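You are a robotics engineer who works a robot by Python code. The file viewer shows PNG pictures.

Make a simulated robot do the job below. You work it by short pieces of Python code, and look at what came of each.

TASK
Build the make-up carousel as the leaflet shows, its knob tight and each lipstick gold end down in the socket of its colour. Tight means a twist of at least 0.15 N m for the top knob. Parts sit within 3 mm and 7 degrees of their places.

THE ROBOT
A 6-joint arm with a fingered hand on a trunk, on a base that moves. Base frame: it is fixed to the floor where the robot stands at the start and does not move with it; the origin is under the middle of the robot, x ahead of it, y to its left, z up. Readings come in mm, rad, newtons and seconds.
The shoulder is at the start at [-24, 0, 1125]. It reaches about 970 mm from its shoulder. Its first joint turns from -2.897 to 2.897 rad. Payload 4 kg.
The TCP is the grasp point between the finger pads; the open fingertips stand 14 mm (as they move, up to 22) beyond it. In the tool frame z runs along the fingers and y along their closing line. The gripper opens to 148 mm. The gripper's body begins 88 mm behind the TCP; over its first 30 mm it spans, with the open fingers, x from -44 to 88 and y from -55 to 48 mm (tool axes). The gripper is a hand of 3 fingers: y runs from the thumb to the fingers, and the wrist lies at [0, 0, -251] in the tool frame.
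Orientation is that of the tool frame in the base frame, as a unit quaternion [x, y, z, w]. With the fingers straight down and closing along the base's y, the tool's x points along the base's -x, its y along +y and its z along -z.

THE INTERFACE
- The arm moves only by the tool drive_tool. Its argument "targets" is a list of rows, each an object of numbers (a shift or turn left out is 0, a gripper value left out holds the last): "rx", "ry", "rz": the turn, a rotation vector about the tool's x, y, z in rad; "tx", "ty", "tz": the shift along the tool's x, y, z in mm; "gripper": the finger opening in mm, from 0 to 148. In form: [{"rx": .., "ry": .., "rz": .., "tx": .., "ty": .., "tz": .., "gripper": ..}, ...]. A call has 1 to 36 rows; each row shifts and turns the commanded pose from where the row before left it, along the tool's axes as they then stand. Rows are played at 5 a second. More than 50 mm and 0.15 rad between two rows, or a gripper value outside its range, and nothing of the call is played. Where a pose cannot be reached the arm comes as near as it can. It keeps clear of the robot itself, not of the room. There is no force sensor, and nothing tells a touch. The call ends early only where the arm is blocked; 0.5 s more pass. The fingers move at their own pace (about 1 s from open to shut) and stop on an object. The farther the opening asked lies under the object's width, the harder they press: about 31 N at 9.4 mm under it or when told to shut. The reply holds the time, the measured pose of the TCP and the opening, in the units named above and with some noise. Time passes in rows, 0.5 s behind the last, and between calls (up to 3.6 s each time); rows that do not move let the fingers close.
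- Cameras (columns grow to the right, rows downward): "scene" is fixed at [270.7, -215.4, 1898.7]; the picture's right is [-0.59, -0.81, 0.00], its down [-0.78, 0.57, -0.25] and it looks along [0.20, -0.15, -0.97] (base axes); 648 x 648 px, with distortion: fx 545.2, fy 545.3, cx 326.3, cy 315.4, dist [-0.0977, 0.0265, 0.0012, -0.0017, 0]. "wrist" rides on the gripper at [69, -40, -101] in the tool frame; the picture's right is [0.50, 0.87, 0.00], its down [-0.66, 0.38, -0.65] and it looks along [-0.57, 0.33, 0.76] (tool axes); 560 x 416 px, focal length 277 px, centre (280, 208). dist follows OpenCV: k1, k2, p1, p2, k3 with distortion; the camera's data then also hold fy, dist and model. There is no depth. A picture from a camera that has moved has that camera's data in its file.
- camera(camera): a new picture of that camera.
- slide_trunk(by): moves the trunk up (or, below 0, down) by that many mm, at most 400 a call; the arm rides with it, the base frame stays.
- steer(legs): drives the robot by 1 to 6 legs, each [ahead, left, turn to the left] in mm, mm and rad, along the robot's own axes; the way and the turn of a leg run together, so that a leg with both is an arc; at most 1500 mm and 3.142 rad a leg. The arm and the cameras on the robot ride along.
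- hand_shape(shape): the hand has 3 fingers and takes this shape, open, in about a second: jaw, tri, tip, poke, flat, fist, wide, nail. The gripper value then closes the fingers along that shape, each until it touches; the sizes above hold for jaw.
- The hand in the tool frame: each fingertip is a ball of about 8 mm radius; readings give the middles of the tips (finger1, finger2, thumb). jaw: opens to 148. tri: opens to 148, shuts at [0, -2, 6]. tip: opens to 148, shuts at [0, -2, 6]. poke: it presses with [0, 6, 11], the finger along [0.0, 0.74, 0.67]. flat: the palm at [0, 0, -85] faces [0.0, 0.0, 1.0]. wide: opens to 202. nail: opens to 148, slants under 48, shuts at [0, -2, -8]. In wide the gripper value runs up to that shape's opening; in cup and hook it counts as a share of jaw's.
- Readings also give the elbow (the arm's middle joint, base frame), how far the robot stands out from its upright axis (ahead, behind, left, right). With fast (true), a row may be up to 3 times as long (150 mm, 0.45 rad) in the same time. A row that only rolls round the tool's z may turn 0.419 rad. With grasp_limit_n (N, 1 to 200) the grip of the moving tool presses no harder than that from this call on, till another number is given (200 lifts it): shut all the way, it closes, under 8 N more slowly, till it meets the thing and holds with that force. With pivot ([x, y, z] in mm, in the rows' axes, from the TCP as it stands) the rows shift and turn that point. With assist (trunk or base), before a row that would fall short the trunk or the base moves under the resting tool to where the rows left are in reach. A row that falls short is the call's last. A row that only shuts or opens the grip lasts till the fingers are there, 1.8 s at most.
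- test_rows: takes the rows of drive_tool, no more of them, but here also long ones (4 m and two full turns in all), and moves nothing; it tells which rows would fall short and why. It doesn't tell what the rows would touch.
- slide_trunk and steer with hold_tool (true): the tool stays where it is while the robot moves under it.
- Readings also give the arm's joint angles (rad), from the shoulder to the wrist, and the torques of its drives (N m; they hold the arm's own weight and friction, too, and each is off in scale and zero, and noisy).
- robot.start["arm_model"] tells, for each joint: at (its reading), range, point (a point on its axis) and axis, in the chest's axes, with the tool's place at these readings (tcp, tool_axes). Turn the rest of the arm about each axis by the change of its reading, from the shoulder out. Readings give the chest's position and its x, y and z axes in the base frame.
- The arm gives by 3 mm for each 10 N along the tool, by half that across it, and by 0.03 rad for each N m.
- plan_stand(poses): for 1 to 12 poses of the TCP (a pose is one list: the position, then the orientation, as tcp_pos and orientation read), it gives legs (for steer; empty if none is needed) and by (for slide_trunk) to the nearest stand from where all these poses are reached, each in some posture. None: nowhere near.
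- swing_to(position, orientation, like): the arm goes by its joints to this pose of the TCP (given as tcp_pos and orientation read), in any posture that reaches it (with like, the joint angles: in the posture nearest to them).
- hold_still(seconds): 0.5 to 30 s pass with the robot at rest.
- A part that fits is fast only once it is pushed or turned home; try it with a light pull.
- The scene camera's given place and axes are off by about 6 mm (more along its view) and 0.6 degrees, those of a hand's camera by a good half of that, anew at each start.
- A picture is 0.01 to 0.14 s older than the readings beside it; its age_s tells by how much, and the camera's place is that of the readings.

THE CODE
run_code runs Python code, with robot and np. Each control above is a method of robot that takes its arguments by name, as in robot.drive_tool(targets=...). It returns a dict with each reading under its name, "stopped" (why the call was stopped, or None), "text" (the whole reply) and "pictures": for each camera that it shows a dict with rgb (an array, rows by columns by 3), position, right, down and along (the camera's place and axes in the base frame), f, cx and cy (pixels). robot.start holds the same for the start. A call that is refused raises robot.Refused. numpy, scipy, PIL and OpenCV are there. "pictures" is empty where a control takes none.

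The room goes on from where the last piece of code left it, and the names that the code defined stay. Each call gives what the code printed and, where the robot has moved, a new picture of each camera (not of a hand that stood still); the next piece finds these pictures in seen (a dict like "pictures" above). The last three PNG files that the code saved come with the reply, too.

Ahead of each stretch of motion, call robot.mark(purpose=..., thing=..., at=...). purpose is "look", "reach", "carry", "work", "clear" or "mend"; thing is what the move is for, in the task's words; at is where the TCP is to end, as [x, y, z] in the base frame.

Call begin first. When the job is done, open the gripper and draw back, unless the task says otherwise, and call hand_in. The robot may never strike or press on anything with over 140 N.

Request:
begin()

```text
The code runs in /workdir/runs/start0.
time_s: 0.0
tcp_pos: [286.0, -311.1, 1019.0]
orientation: [-0.001, 1.0, 0.0, 0.0]
finger_gap: 147.8
shape: jaw
fingertips: [[70.6, 40.9, 6.3], [-70.6, 41.0, 6.2], [0.0, -81.6, 6.4]]
joint angles: [0.824, 0.229, 0.0, 1.969, 0.129, 0.859, -2.475]
joint torques: [1.77, -14.86, -0.85, -7.65, 0.09, 0.05, 0.05]
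elbow: [105.6, -88.1, 1466.1]
trunk travel left (down, up): [-275.0, 42.0]
robot x, y, heading: [-2.2, -1.8, -0.003]
stands out: [368.0, 278.0, 359.0, 402.0]
chest position: [-52.7, 0.2, 1129.3]
chest axes: [[0.9912, 0.0, -0.1322], [0.0, 1.0, 0.0], [0.1322, 0.0, 0.9912]]
at 0 s; pictures: scene, wrist
```

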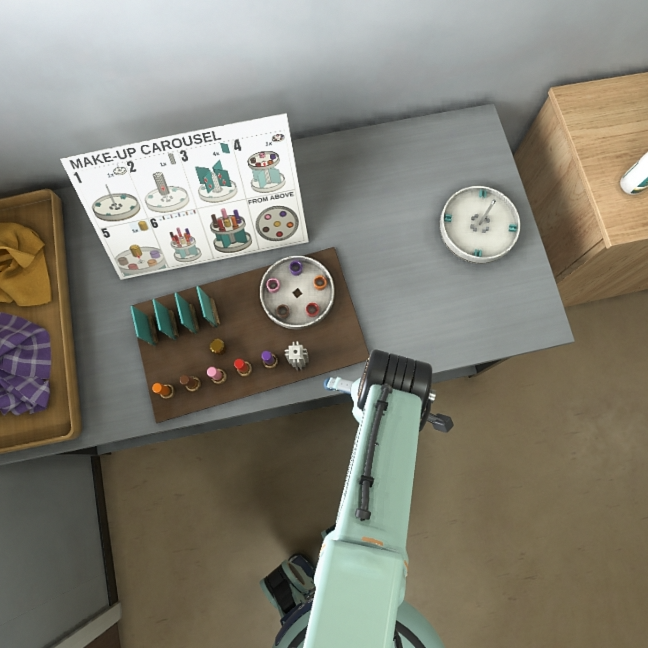

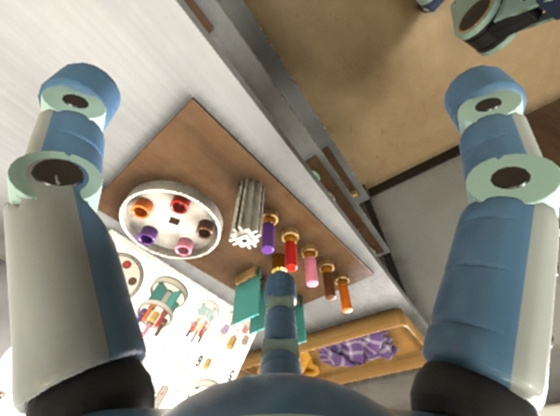

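```python
import numpy as np, cv2
from PIL import Image
S=robot.start
print(S.keys())
print(S['text'])
for k,v in S['pictures'].items():
    print(k,{a:(b if a!='rgb' else b.shape) for a,b in v.items()})
print(S['arm_model'])
def crop(img,x0,y0,x1,y1,s,name):
    im=Image.fromarray(img[y0:y1,x0:x1]).resize((int((x1-x0)*s),int((y1-y0)*s)),Image.LANCZOS); im.save(name)
sc=S['pictures']['scene']['rgb']
crop(sc,55,105,320,285,5,'a.png')
crop(sc,120,240,380,430,5,'b.png')
crop(sc,425,170,535,280,8,'c.png')
```

```text
dict_keys(['stopped', 'text', 'time_s', 'tcp_pos', 'orientation', 'finger_gap', 'shape', 'fingertips', 'joint angles', 'joint torques', 'elbow', 'trunk travel left (down, up)', 'robot x, y, heading', 'stands out', 'chest position', 'chest axes', 'pictures', 'arm_model'])
time_s: 0.0
tcp_pos: [286.0, -311.1, 1019.0]
orientation: [-0.001, 1.0, 0.0, 0.0]
finger_gap: 147.8
shape: jaw
fingertips: [[70.6, 40.9, 6.3], [-70.6, 41.0, 6.2], [0.0, -81.6, 6.4]]
joint angles: [0.824, 0.229, 0.0, 1.969, 0.129, 0.859, -2.475]
joint torques: [1.77, -14.86, -0.85, -7.65, 0.09, 0.05, 0.05]
elbow: [105.6, -88.1, 1466.1]
trunk travel left (down, up): [-275.0, 42.0]
robot x, y, heading: [-2.2, -1.8, -0.003]
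stands out: [368.0, 278.0, 359.0, 402.0]
chest position: [-52.7, 0.2, 1129.3]
chest axes: [[0.9912, 0.0, -0.1322], [0.0, 1.0, 0.0], [0.1322, 0.0, 0.9912]]
scene {'position': array([ 270.7, -215.4, 1898.7]), 'right': array([-0.5892, -0.808 ,  0.    ]), 'down': array([-0.7828,  0.5708, -0.2479]), 'along': array([ 0.2003, -0.1461, -0.9688]), 'f': 545.2, 'cx': 326.3, 'cy': 315.4, 'fy': 545.3, 'dist': array([-0.0977,  0.0265,  0.0012, -0.0017,  0.    ]), 'model': 'radial', 'age_s': 0.079, 'rgb': (648, 648, 3)}
wrist {'position': array([ 216.8, -351.3, 1121.7]), 'right': array([-0.4992,  0.8666,  0.0013]), 'down': array([0.6572, 0.3776, 0.6523]), 'along': array([ 0.5647,  0.3265, -0.758 ]), 'f': 276.6, 'cx': 280.0, 'cy': 208.0, 'age_s': 0.043, 'rgb': (416, 560, 3)}
{'at': [0.82327, 0.22846, 0.0, 1.96856, 0.12863, 0.85818, -2.474], 'range': [[-2.86234, 2.86234], [-1.46608, 2.05949], [0.0, 0.0], [0.03491, 2.56563], [-2.86234, 2.86234], [-2.00713, 2.00713], [-3.00197, 3.00197]], 'point': [[30.0, 0.0, -167.5], [30.0, 0.0, 0.0], [47.3, -18.7, 109.4], [112.8, -89.4, 356.1], [188.9, -171.4, 322.0], [318.3, -311.1, 184.3], [327.6, -311.1, 114.9]], 'axis': [[0.0, 0.0, -1.0], [0.7334, 0.6798, 0.0], [0.0, 0.0, 0.0], [0.7334, 0.6798, 0.0], [0.5508, -0.5942, -0.5861], [0.7785, 0.619, 0.1039], [0.1323, 0.0, -0.9912]], 'slides': [False, False, False, False, False, False, False], 'tcp': [351.5, -311.1, -64.2], 'tool_axes': [[-0.9912, 0.0001, -0.1323], [0.0001, 1.0, 0.0], [0.1323, 0.0, -0.9912]]}
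at 0 s; pictures: a.png, b.png, c.png
```

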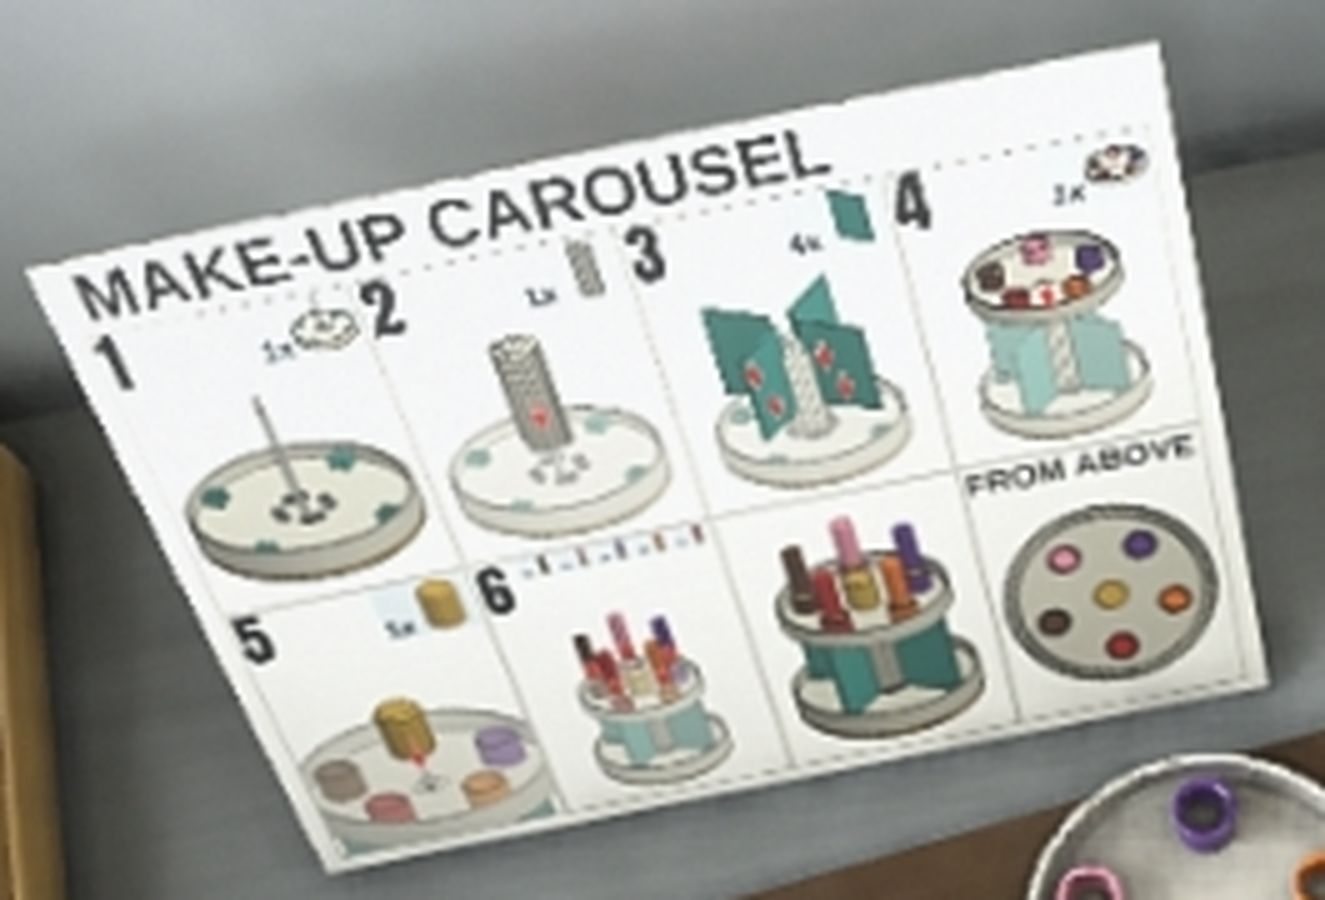

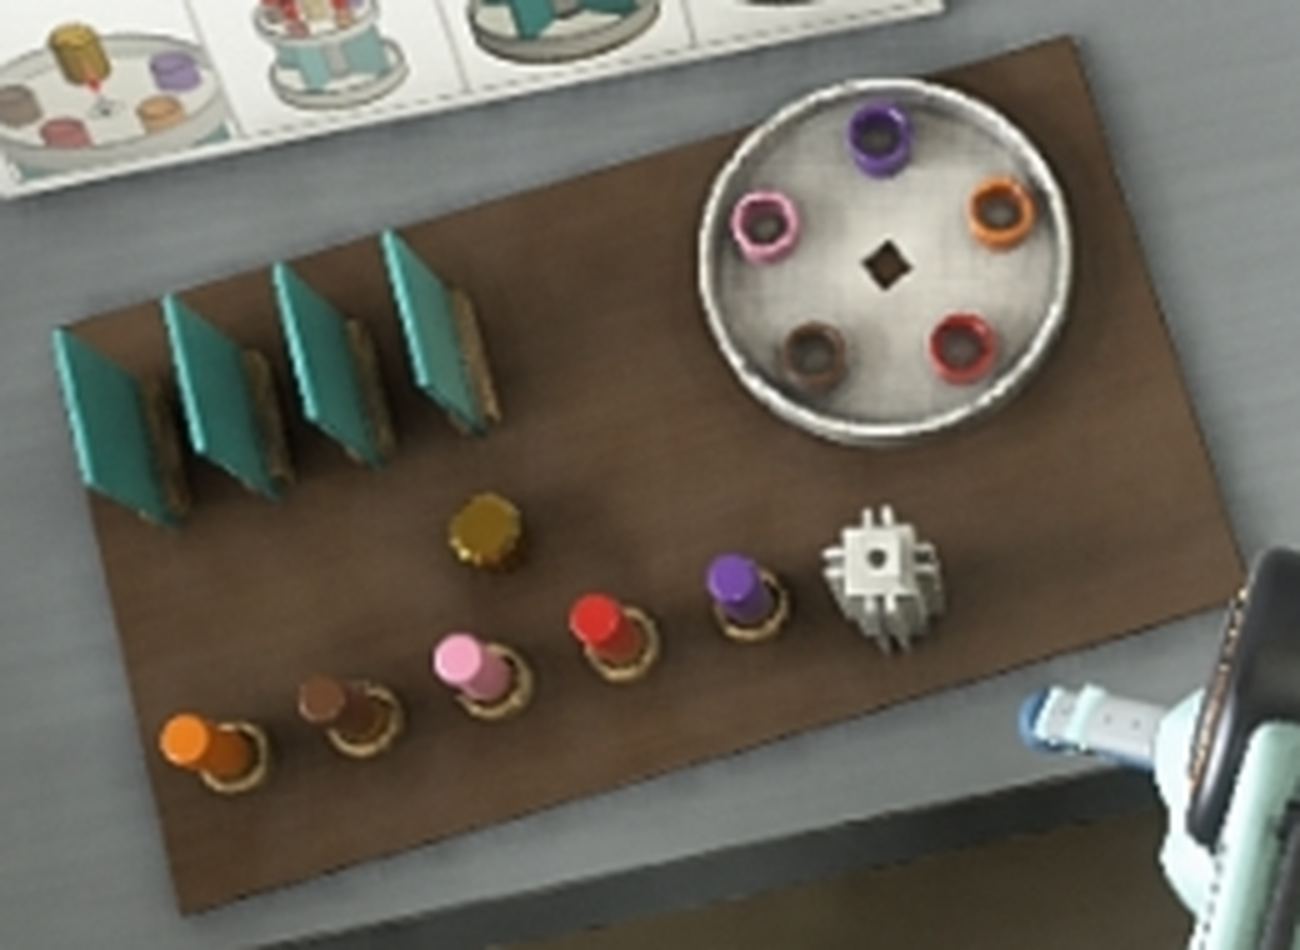

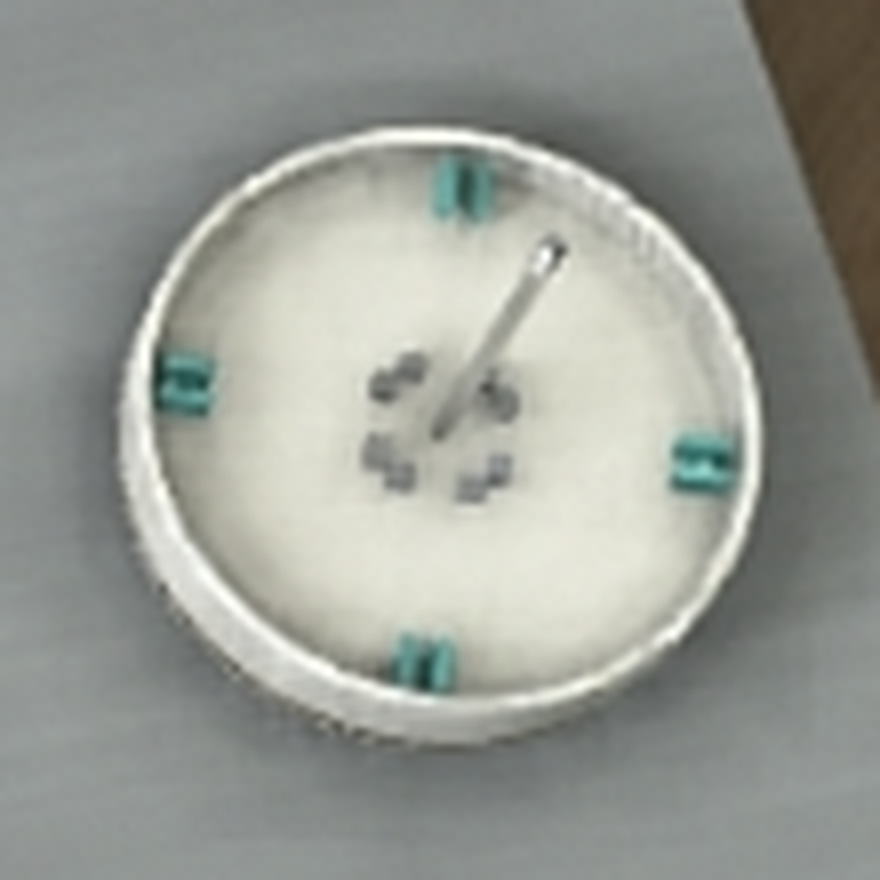

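```python
def avg(cam,n=8):
    ps=[robot.camera(camera=cam)['pictures'][cam] for _ in range(n)]
    p=dict(ps[-1]); p['rgb']=np.clip(np.mean([q['rgb'].astype(float) for q in ps],0)+0.5,0,255).astype(np.uint8)
    p['position']=np.mean([q['position'] for q in ps],0)
    for k in ('right','down','along'):
        v=np.mean([q[k] for q in ps],0); p[k]=v/np.linalg.norm(v)
    return p
SC0=avg('scene',10); W0=avg('wrist',8)
print({k:v for k,v in W0.items() if k!='rgb'})
crop(W0['rgb'],100,130,400,370,4.5,'a.png')
crop(SC0['rgb'],85,145,205,230,10,'b.png')
crop(SC0['rgb'],185,125,305,210,10,'c.png')
```

```text
{'position': array([ 216.8, -351.3, 1121.7]), 'right': array([-0.49915061,  0.86651427,  0.00129987]), 'down': array([0.65720365, 0.3776021 , 0.65230362]), 'along': array([ 0.56468522,  0.32649146, -0.75798016]), 'f': 276.6, 'cx': 280.0, 'cy': 208.0, 'age_s': 0.043}
at 0 s; pictures: a.png, b.png, c.png
```

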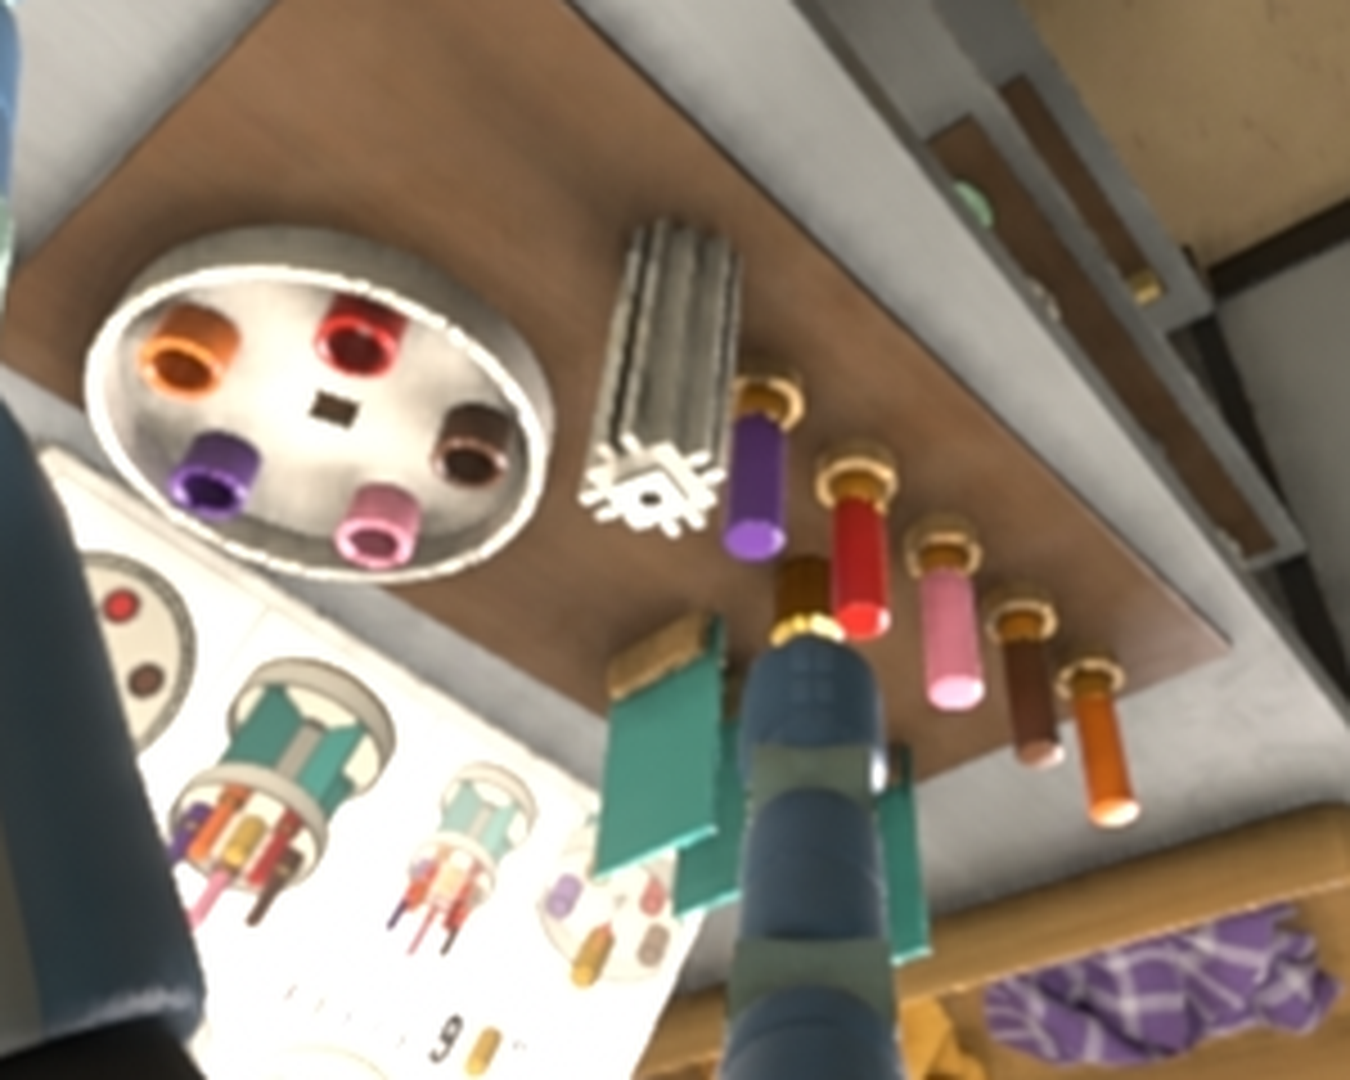

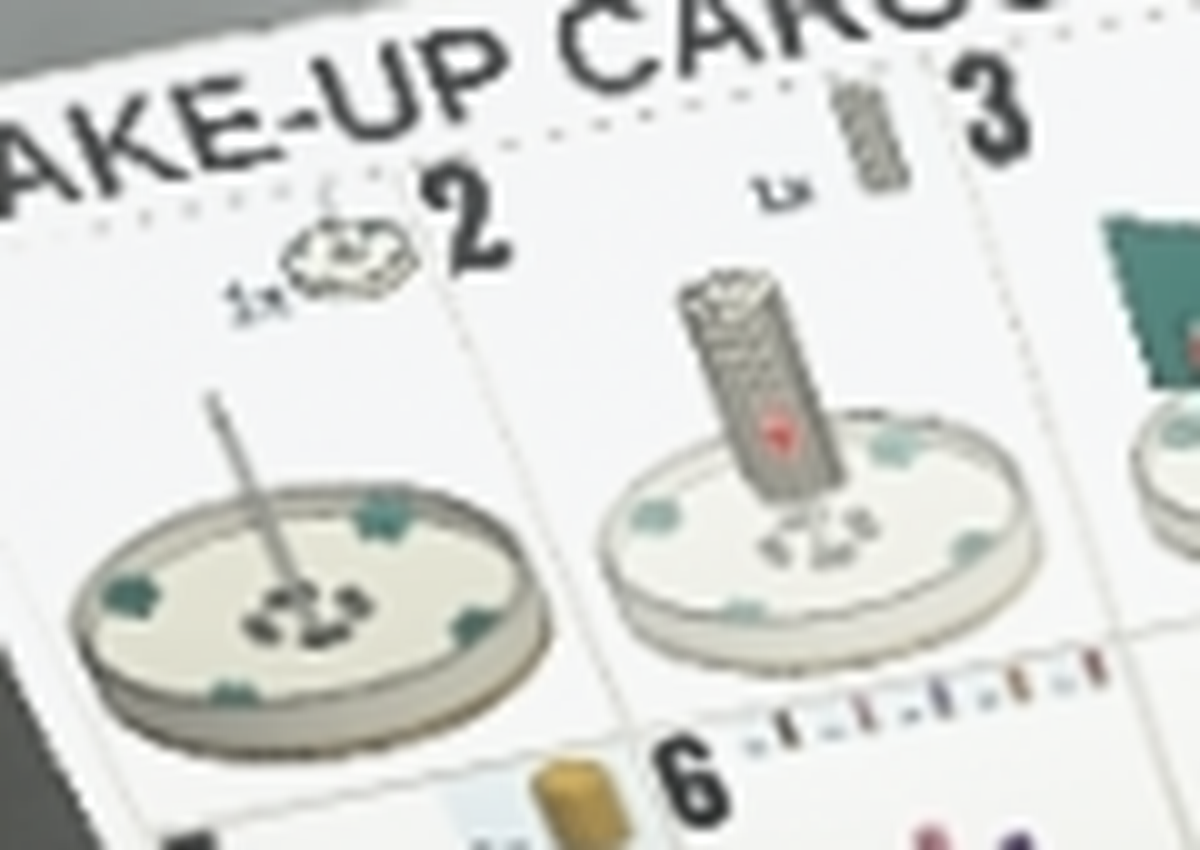

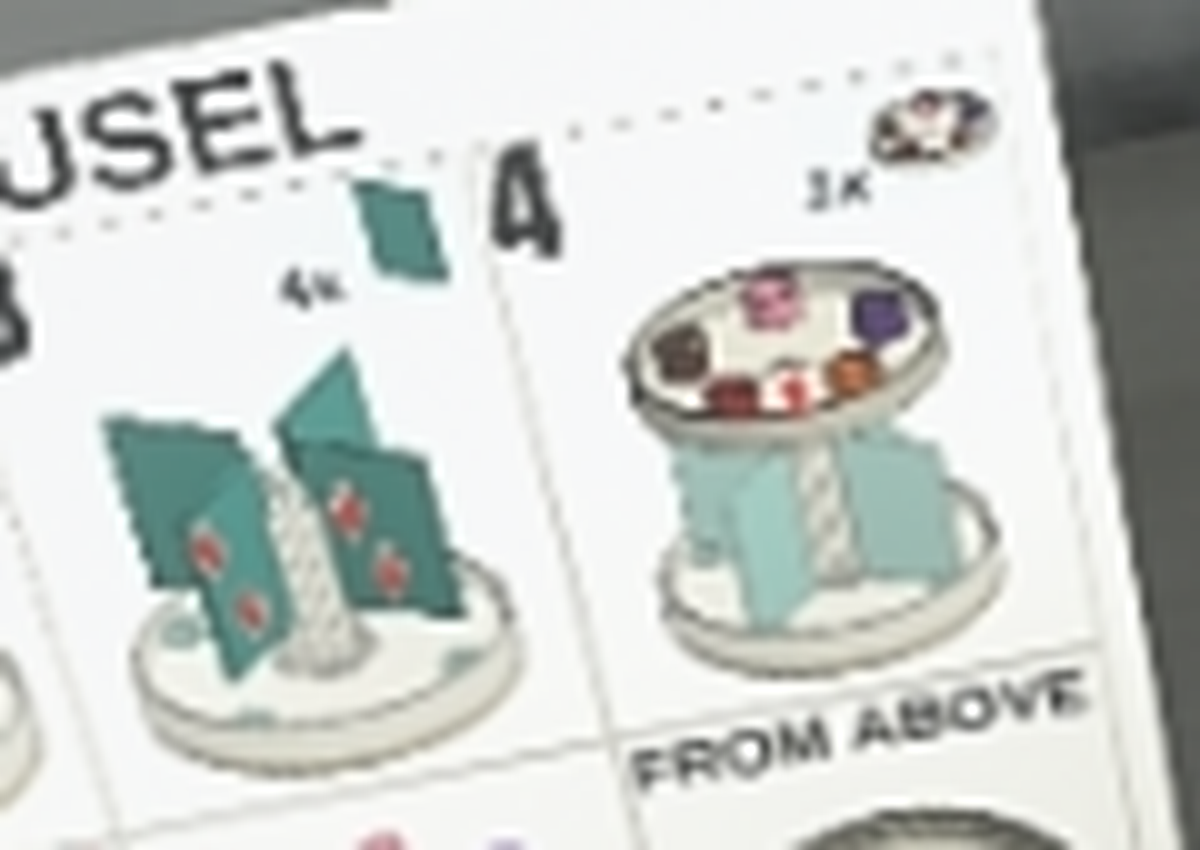

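```python
from scipy.spatial.transform import Rotation as Rot
from scipy.optimize import least_squares
np.set_printoptions(precision=2,suppress=True,linewidth=150)
def camR(p): return np.array([p['right'],p['down'],p['along']])
def Kd(p):
    return np.array([[p['f'],0,p['cx']],[0,p.get('fy',p['f']),p['cy']],[0,0,1.]]), np.array(p.get('dist',np.zeros(5)),float)
def ray(p,uv):
    K,d=Kd(p)
    n=cv2.undistortPointsIter(np.array([[uv]],float),K,d,None,None,(3,50,1e-9))[0,0]
    v=camR(p).T@np.array([n[0],n[1],1.]); return v/np.linalg.norm(v)
def proj(p,X):
    X=np.atleast_2d(np.array(X,float)); K,d=Kd(p)
    c=(X-p['position'])@camR(p).T
    return cv2.projectPoints(c,np.zeros(3),np.zeros(3),K,d)[0][:,0]
def onz(p,uv,z):
    r=ray(p,uv); return p['position']+r*(z-p['position'][2])/r[2]
def tri(obs):
    A=np.zeros((3,3));b=np.zeros(3)
    for p,uv in obs:
        r=ray(p,uv);M=np.eye(3)-np.outer(r,r);A+=M;b+=M@p['position']
    X=np.linalg.solve(A,b)
    return X,[float(np.linalg.norm(np.cross(ray(p,uv),X-p['position'])).round(1)) for p,uv in obs]
def cp(x,y,x0,y0,s): return (x0+(x+.5)/s-.5,y0+(y+.5)/s-.5)
sb=lambda x,y:cp(x,y,120,240,5)
wb=lambda x,y:cp(x,y,100,130,4.5)
pts={'colhole':((877,558),(650,497)),'purple':((731,578),(755,539)),'red':((595,617),(860,619)),'pink':((458,657),(955,690)),'brown':((322,698),(1038,752)),'orange':((185,738),(1113,810)),
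'trayhole':((887,265),(335,409)),'s_or':((1001,210),(184,366)),'s_red':((962,346),(356,347)),'s_br':((812,353),(472,459)),'s_pk':((764,225),(374,543)),'s_pu':((879,136),(209,492)),
'matc_near_left':((182,915),(1232,643)),'div4a':((388,232),(597,874)),'div4b':((421,387),(716,829)),'knob':((484,528),(806,635))}
for k,(a,b) in pts.items():
    print(k,*tri([(SC0,sb(*a)),(W0,wb(*b))]))
print(tri([(SC0,sb(1250,597)),(W0,(193,98))]))
print(tri([(SC0,sb(1070,36)),(W0,(99,205))]))
```

```text
colhole [ 453.06 -272.4   897.29] [7.0, 7.0]
purple [ 484.49 -224.89  868.39] [7.0, 7.0]
red [ 502.7  -174.99  868.11] [6.3, 6.3]
pink [ 520.72 -124.37  867.92] [6.0, 6.0]
brown [538.58 -73.97 867.38] [5.3, 5.3]
orange [556.64 -23.37 867.87] [4.8, 4.8]
trayhole [ 574.43 -353.64  792.53] [7.9, 7.9]
s_or [ 562.69 -403.88  807.8 ] [8.0, 8.0]
s_red [ 522.26 -355.88  812.16] [7.9, 7.9]
s_br [ 555.77 -304.47  810.64] [8.0, 8.0]
s_pk [ 613.01 -320.57  813.61] [6.9, 6.9]
s_pu [ 618.57 -381.74  810.51] [7.4, 7.4]
matc_near_left [517.35  28.36 794.69] [4.4, 4.4]
div4a [ 673.94 -193.11  884.74] [6.9, 6.9]
div4b [ 612.12 -170.87  889.02] [6.0, 6.0]
knob [ 569.26 -157.39  825.09] [6.1, 6.1]
(array([ 370.96, -391.8 ,  786.25]), [9.0, 9.0])
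(array([ 620.09, -476.24,  774.17]), [13.4, 13.4])
at 0 s; pictures: none, as the robot has not moved
```

```python
sc_=lambda x,y:cp(x,y,425,170,8)
for z in (785,795):
    print('rod foot',onz(SC0,sc_(438,436),z+8))
    print('table corners',onz(SC0,(573,341),z),onz(SC0,(493,104),z),onz(SC0,(0,462),z),onz(SC0,(100,444),z))
    print('div1',onz(SC0,sb(60,328),z+97),onz(SC0,sb(93,482),z+97))
    print('leaflet',onz(SC0,(121,279),z),onz(SC0,(308,242),z))
    print('cabinet',onz(SC0,(608,247),z),onz(SC0,(548,89),z))
f=onz(SC0,sc_(438,436),798)
for h in (100,110,120,130): print(h,proj(SC0,f+[0,0,h]),sc_(553,245))
import inspect
print([m for m in dir(robot) if not m.startswith('_')])
crop(SC0['rgb'],200,480,480,648,4,'a.png')
```

```text
rod foot [ 468.33 -779.19  793.  ]
table corners [ 146.12 -775.04  785.  ] [  689.01 -1018.17   785.  ] [644.01 336.44 785.  ] [553.84 145.03 785.  ]
div1 [721.94 -73.42 882.  ] [661.3  -52.11 882.  ]
leaflet [829.9  -71.24 785.  ] [ 658.51 -448.72  785.  ]
cabinet [ 256.26 -988.81  785.  ] [  643.71 -1161.83   785.  ]
rod foot [ 466.54 -774.09  803.  ]
table corners [ 147.24 -770.02  795.  ] [  685.25 -1010.96   795.  ] [640.66 331.49 795.  ] [551.29 141.79 795.  ]
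div1 [717.5  -74.82 892.  ] [657.45 -53.71 892.  ]
leaflet [824.88 -72.53 795.  ] [ 655.03 -446.62  795.  ]
cabinet [ 256.39 -981.87  795.  ] [  640.36 -1153.33   795.  ]
100 [[492.42 204.03]] (493.6875, 200.1875)
110 [[493.85 201.84]] (493.6875, 200.1875)
120 [[495.3  199.61]] (493.6875, 200.1875)
130 [[496.78 197.35]] (493.6875, 200.1875)
['Refused', 'start']
at 0 s; pictures: a.png
```

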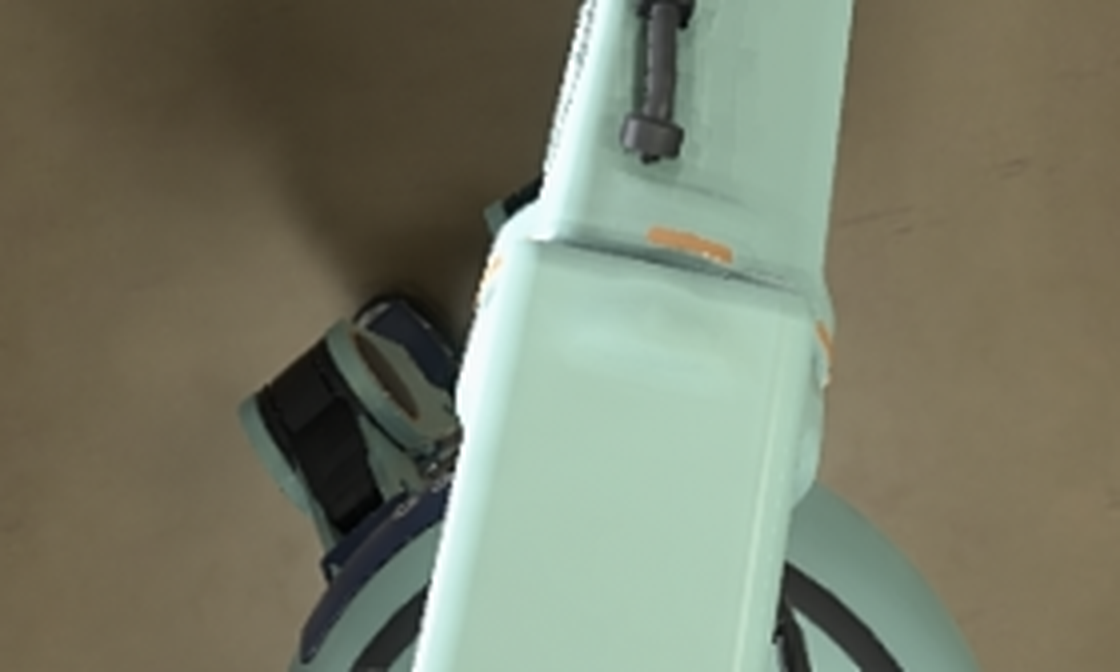

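```python
R0=Rot.from_quat([0,1,0,0])
def Ry(deg): return Rot.from_euler('z',deg,degrees=True)*R0
def pose(p,deg): return [float(x) for x in p]+[float(x) for x in Ry(deg).as_quat()]
B=np.array([467,-776,793.])
P=[pose([453,-272,880],-19),pose([467,-776,1010],-45),pose([690,-63,870],-19),pose([690,-63,930],-19),pose([557,-23,850],-19),
   pose([467+33,-776-40,1000],-45),pose([467+33,-776-40,880],-45),pose([574,-354,810],0)]
r=robot.plan_stand(poses=P); print(r['text'])
for i,p in enumerate(P):
    print(i,robot.plan_stand(poses=[p])['text'])
```

```text
legs: [[75.0, -300.0, 0.0], [0.0, 0.0, 0.524]]
by: 0.0
0 legs: []
by: 0.0
1 legs: [[0.0, -450.0, 0.0]]
by: 0.0
2 legs: [[150.0, 0.0, 0.0]]
by: 0.0
3 legs: [[150.0, 0.0, 0.0]]
by: 0.0
4 legs: []
by: 0.0
5 legs: [[0.0, -450.0, 0.0]]
by: 0.0
6 legs: [[0.0, -450.0, 0.0]]
by: 0.0
7 legs: [[150.0, 0.0, 0.0]]
by: 0.0
at 0 s; pictures: scene, wrist
```

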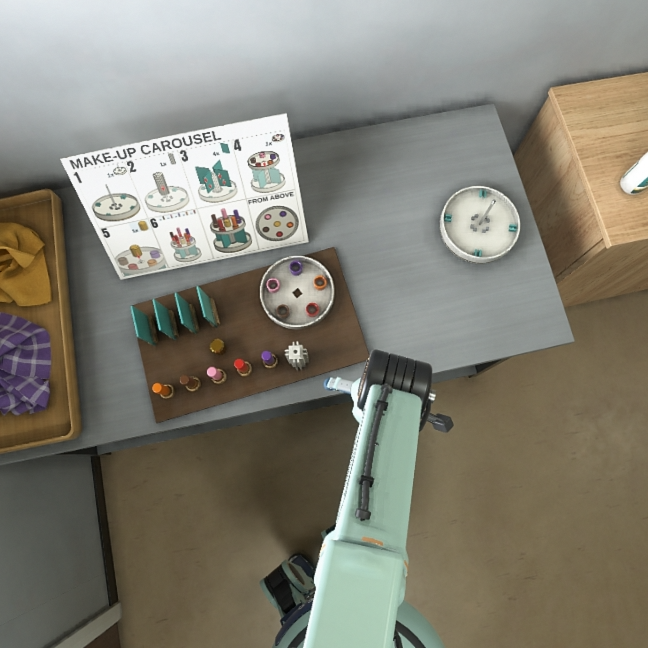

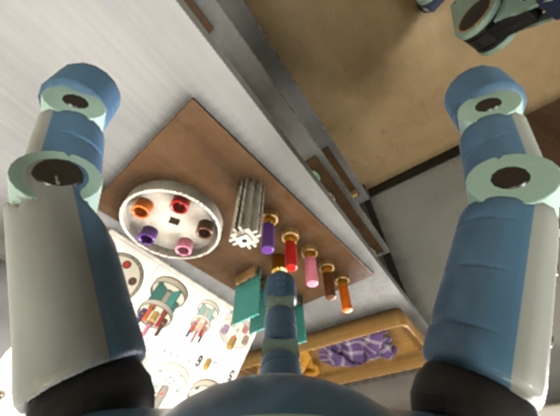

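```python
def gam(img,g): return (255*(img/255.)**g).astype(np.uint8)
crop(gam(W0['rgb'],0.7),160,0,560,300,3.4,'a.png')
crop(gam(SC0['rgb'],0.6),0,320,648,648,2.1,'b.png')
for z in (0,100,200,300,400,500): print(z,onz(SC0,(298,555),z),onz(SC0,(261,582),z),onz(SC0,(283,558),z))
```

```text
0 [62.03 50.9   0.  ] [ 63.91 197.8    0.  ] [83.22 96.25  0.  ]
100 [ 73.02  36.88 100.  ] [ 74.8  176.03 100.  ] [ 93.1   79.84 100.  ]
200 [ 84.01  22.85 200.  ] [ 85.69 154.27 200.  ] [102.97  63.42 200.  ]
300 [ 95.     8.83 300.  ] [ 96.58 132.51 300.  ] [112.84  47.01 300.  ]
400 [105.99  -5.2  400.  ] [107.47 110.75 400.  ] [122.72  30.6  400.  ]
500 [116.98 -19.22 500.  ] [118.36  88.99 500.  ] [132.59  14.18 500.  ]
at 0 s; pictures: a.png, b.png
```

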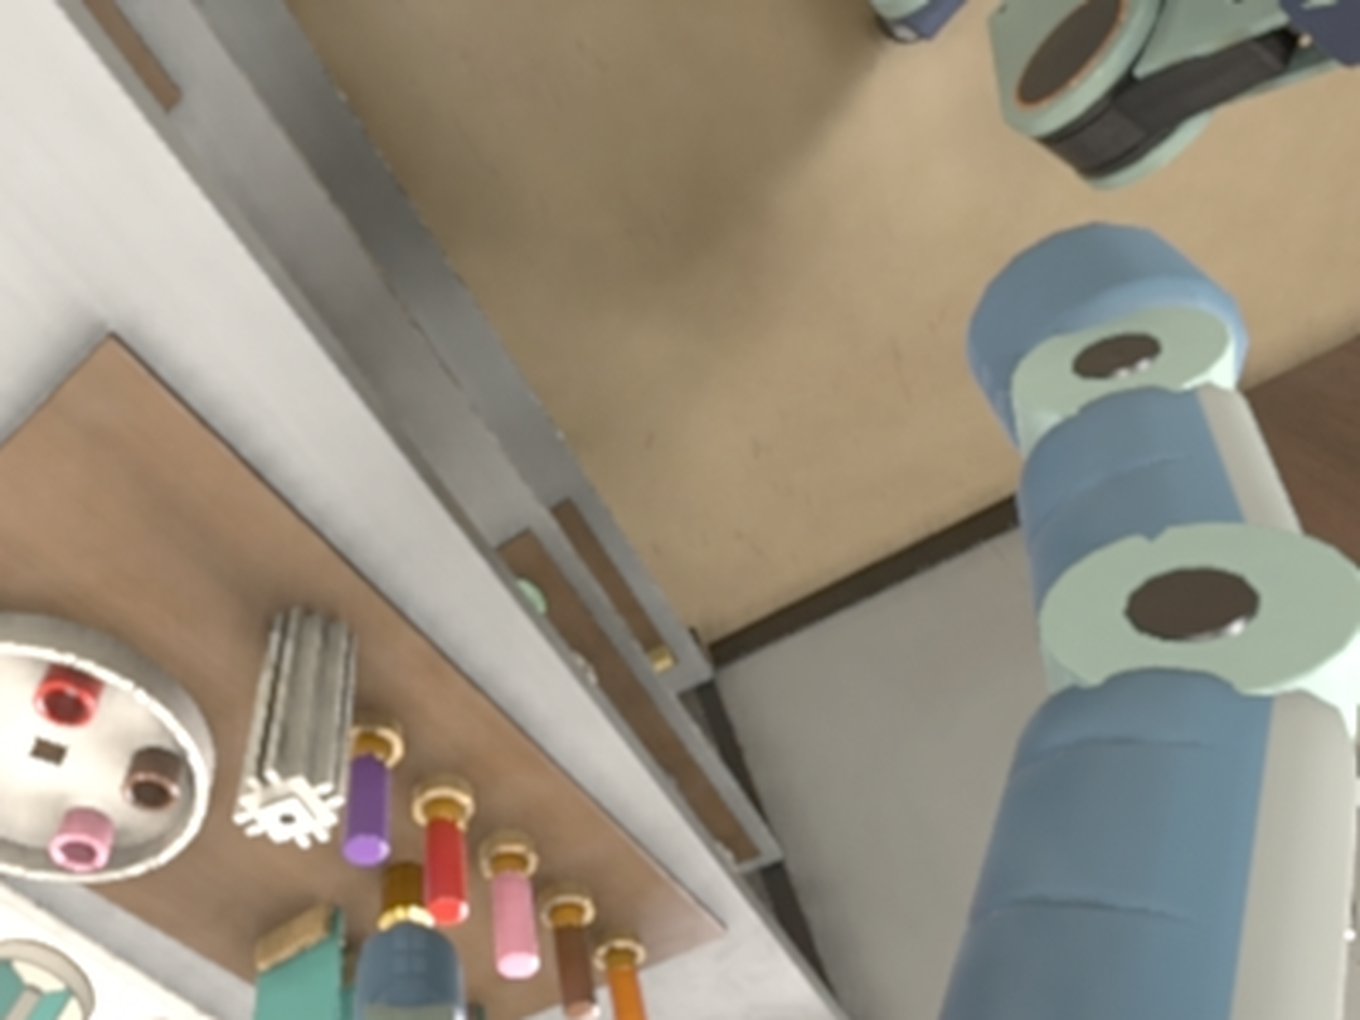

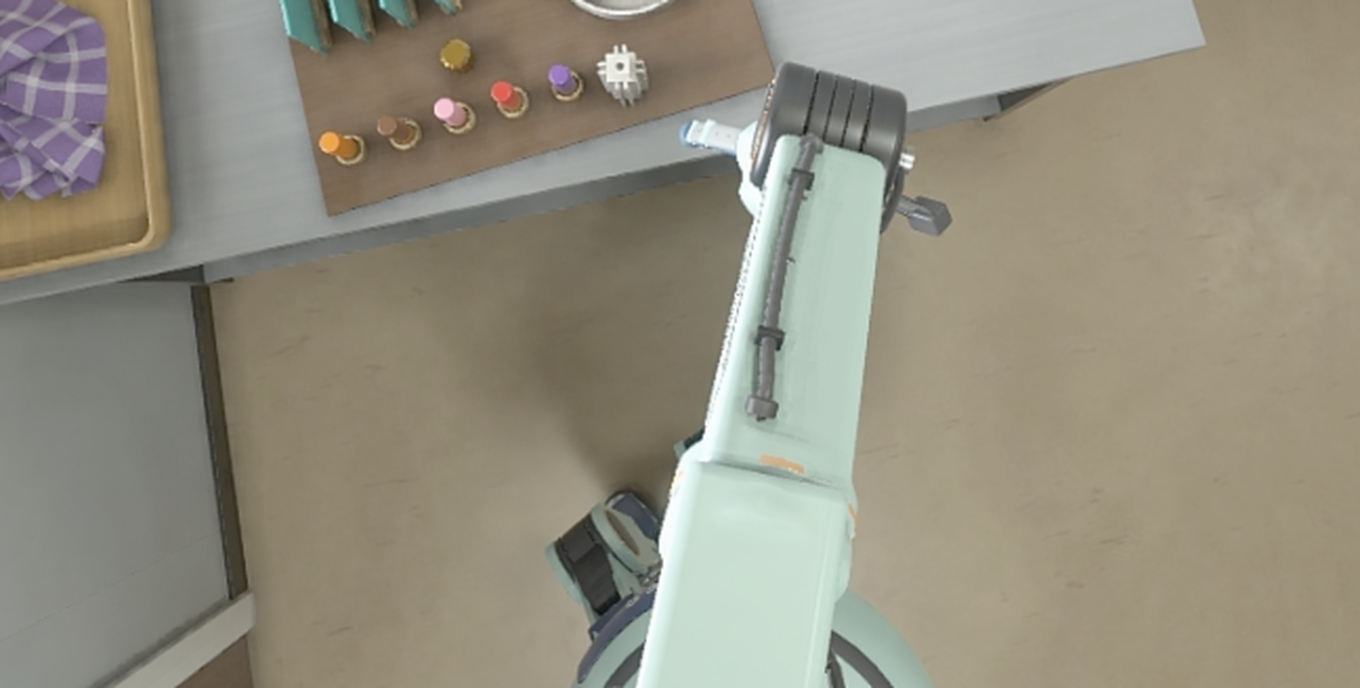

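```python
AM=S['arm_model']
def fk_chest(q):
    T=np.eye(4)
    for i in range(7):
        a=np.array(AM['axis'][i]); 
        if np.linalg.norm(a)<.5: continue
        a=a/np.linalg.norm(a); p=np.array(AM['point'][i]); R=Rot.from_rotvec(a*(q[i]-AM['at'][i])).as_matrix()
        M=np.eye(4);M[:3,:3]=R;M[:3,3]=p-R@p; T=T@M
    M=np.eye(4);M[:3,:3]=np.array(AM['tool_axes']).T;M[:3,3]=AM['tcp']
    return T@M
def chestT(x,y,h,r=S):
    C=np.eye(4);C[:3,:3]=np.array(r['chest axes']).T;C[:3,3]=r['chest position']
    Bm=np.eye(4);Bm[:3,:3]=Rot.from_euler('z',h).as_matrix();Bm[:2,3]=x,y
    return Bm@C
def ik(C,p,R,q0):
    idx=[0,1,3,4,5,6]
    def f(x):
        q=np.zeros(7);q[idx]=x;T=C@fk_chest(q)
        return np.r_[T[:3,3]-p,300*(Rot.from_matrix(T[:3,:3])*R.inv()).as_rotvec()]
    s=least_squares(f,np.array(q0)[idx]);q=np.zeros(7);q[idx]=s.x
    return q,np.abs(s.fun).max().round(1)
print(chestT(0,0,0)@fk_chest(S['joint angles']))
C=chestT(70,-311,-0.417)
for nm,p,y in [('col',[453,-272,880],-24),('colup',[453,-272,1015],-24),('base',[467,-776,1015],-45),('basefar',[500,-816,1010],-45),('basefarlow',[500,-816,870],-45),('div1',[690,-63,870],-19),('div1up',[690,-63,1000],-19),('or',[557,-23,850],-19),('lip',[500,-816,990],-45)]:
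    print(nm,*ik(C,np.array(p),Ry(y),[0,0.8,0,1.2,0,1,-1.5]))
# clips
cl=[(465,190),(185,385),(422,665),(703,463)]
Cc=np.array([onz(SC0,sc_(*c),800) for c in cl]);print(Cc,Cc.mean(0))
for c in Cc: d=c-Cc.mean(0);print(np.hypot(*d[:2]),np.degrees(np.arctan2(d[1],d[0])))
a=[onz(SC0,sb(*c),890) for c in [(877,508),(826,562),(877,612),(931,558)]]
a=np.array(a)
for c in a: d=c-a.mean(0);print('col',np.hypot(*d[:2]),np.degrees(np.arctan2(d[1],d[0])))
a=np.array([onz(SC0,sb(*c),792) for c in [(887,240),(862,266),(887,291),(913,265)]])
for c in a: d=c-a.mean(0);print('hole',np.hypot(*d[:2]),np.degrees(np.arctan2(d[1],d[0])))
```

```text
[[  -1.      0.     -0.    286.72]
 [   0.      1.      0.   -310.77]
 [   0.      0.     -1.   1018.87]
 [   0.      0.      0.      1.  ]]
col [-0.49  0.42  0.    2.17 -0.15  0.44 -0.94] 0.0
colup [-0.52  0.14  0.    2.09 -0.09  0.81 -0.99] 0.0
base [ 0.45  0.69  0.    1.14  0.06  1.2  -1.67] 0.0
basefar [ 0.45  0.89  0.    0.76  0.06  1.37 -1.66] 0.0
basefarlow [ 0.44  1.04  0.    0.88  0.06  1.11 -1.66] 0.0
div1 [-0.78  1.06  0.    0.88 -0.1   1.11 -0.84] 0.0
div1up [-0.8   0.92  0.    0.78 -0.1   1.35 -0.84] 0.0
or [-0.92  0.82  0.    1.5  -0.15  0.75 -0.63] 0.0
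lip [ 0.45  0.9   0.    0.79  0.06  1.33 -1.66] 0.0
[[ 519.51 -830.95  800.  ]
 [ 519.78 -727.99  800.  ]
 [ 418.42 -728.13  800.  ]
 [ 417.76 -831.07  800.  ]] [ 468.87 -779.54  800.  ]
72.16513193163888 -45.43094231996374
72.4482862759142 45.352693233145864
72.02252701039143 134.46243642041117
72.58049169512684 -134.7614155291372
col 19.89169793817553 -34.492375071261954
col 19.454505802788965 56.304132668664536
col 19.79276443838273 143.8782057340527
col 20.016099006271126 -124.02433962497798
hole 11.294965094559675 -34.77553536546235
hole 10.700829665954984 55.13511598850206
hole 11.2635398983044 144.1490618785916
hole 10.912328205840963 -125.03856970212594
at 0 s; pictures: none, as the robot has not moved
```

```python
LOG=[]
def rec(r,name):
    LOG.append((name,r)); return r
def show(r):
    print('stopped',r['stopped'],'t',r['time_s'],'tcp',r['tcp_pos'],'q',r['orientation'],'gap',r['finger_gap'],'\n tips',r['fingertips'],'\n j',r['joint angles'],'tq',r['joint torques'])
robot.mark(purpose='reach',thing='column',at=[205,-711,1019])
r=robot.steer(legs=[[134,-292,-0.417]]); rec(r,'steer'); print(r['text'])
```

```text
time_s: 3.2
tcp_pos: [202.9, -708.8, 1018.7]
orientation: [0.21, 0.978, -0.001, 0.0]
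finger_gap: 147.8
shape: jaw
fingertips: [[70.6, 40.9, 6.3], [-70.6, 41.0, 6.2], [0.0, -81.6, 6.4]]
joint angles: [0.824, 0.229, 0.0, 1.969, 0.129, 0.859, -2.475]
joint torques: [1.5, -15.19, -0.83, -7.23, 0.09, -0.02, 0.07]
elbow: [129.4, -432.3, 1465.9]
trunk travel left (down, up): [-275.0, 42.0]
robot x, y, heading: [71.3, -307.9, -0.42]
stands out: [368.0, 278.0, 359.0, 402.0]
chest position: [21.3, -285.9, 1130.2]
chest axes: [[0.904, -0.4067, -0.1319], [0.4103, 0.912, -0.0002], [0.1204, -0.054, 0.9913]]
at 3 s; pictures: scene, wrist
```

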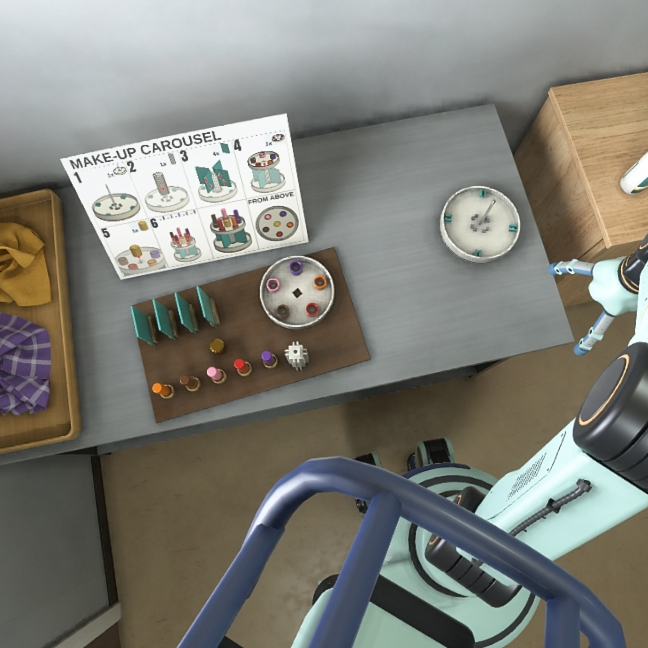

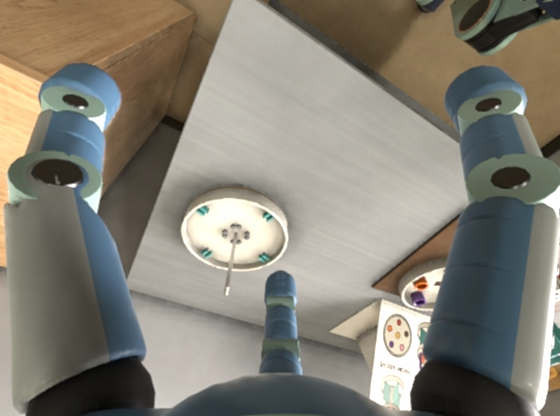

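```python
W1=seen['wrist'];SC1=seen['scene']
print({k:v for k,v in W1.items() if k!='rgb'})
print({k:v for k,v in SC1.items() if k!='rgb'})
crop(W1['rgb'],170,175,300,305,8,'a.png')
crop(SC1['rgb'],535,245,648,370,8,'b.png')
for i in range(3):
    r=robot.camera(camera='wrist'); print(r['text'], r['pictures']['wrist']['position'], np.abs(r['pictures']['wrist']['rgb'].astype(int)-W1['rgb']).mean())
```

```text
{'position': array([ 124. , -716.3, 1120.3]), 'right': array([-0.1 ,  0.99, -0.  ]), 'down': array([0.75, 0.08, 0.65]), 'along': array([ 0.65,  0.07, -0.76]), 'f': 276.6, 'cx': 280.0, 'cy': 208.0, 'age_s': 0.03}
{'position': array([ 270.7, -215.4, 1898.7]), 'right': array([-0.59, -0.81,  0.  ]), 'down': array([-0.78,  0.57, -0.25]), 'along': array([ 0.2 , -0.15, -0.97]), 'f': 545.2, 'cx': 326.3, 'cy': 315.4, 'fy': 545.3, 'dist': array([-0.1 ,  0.03,  0.  , -0.  ,  0.  ]), 'model': 'radial', 'age_s': 0.032}
taken [ 124.  -716.3 1120.3] 18.39464428800366
taken [ 124.  -716.3 1120.3] 0.9682420444139194
taken [ 124.  -716.3 1120.3] 9.94007554945055
at 3 s; pictures: a.png, b.png
```

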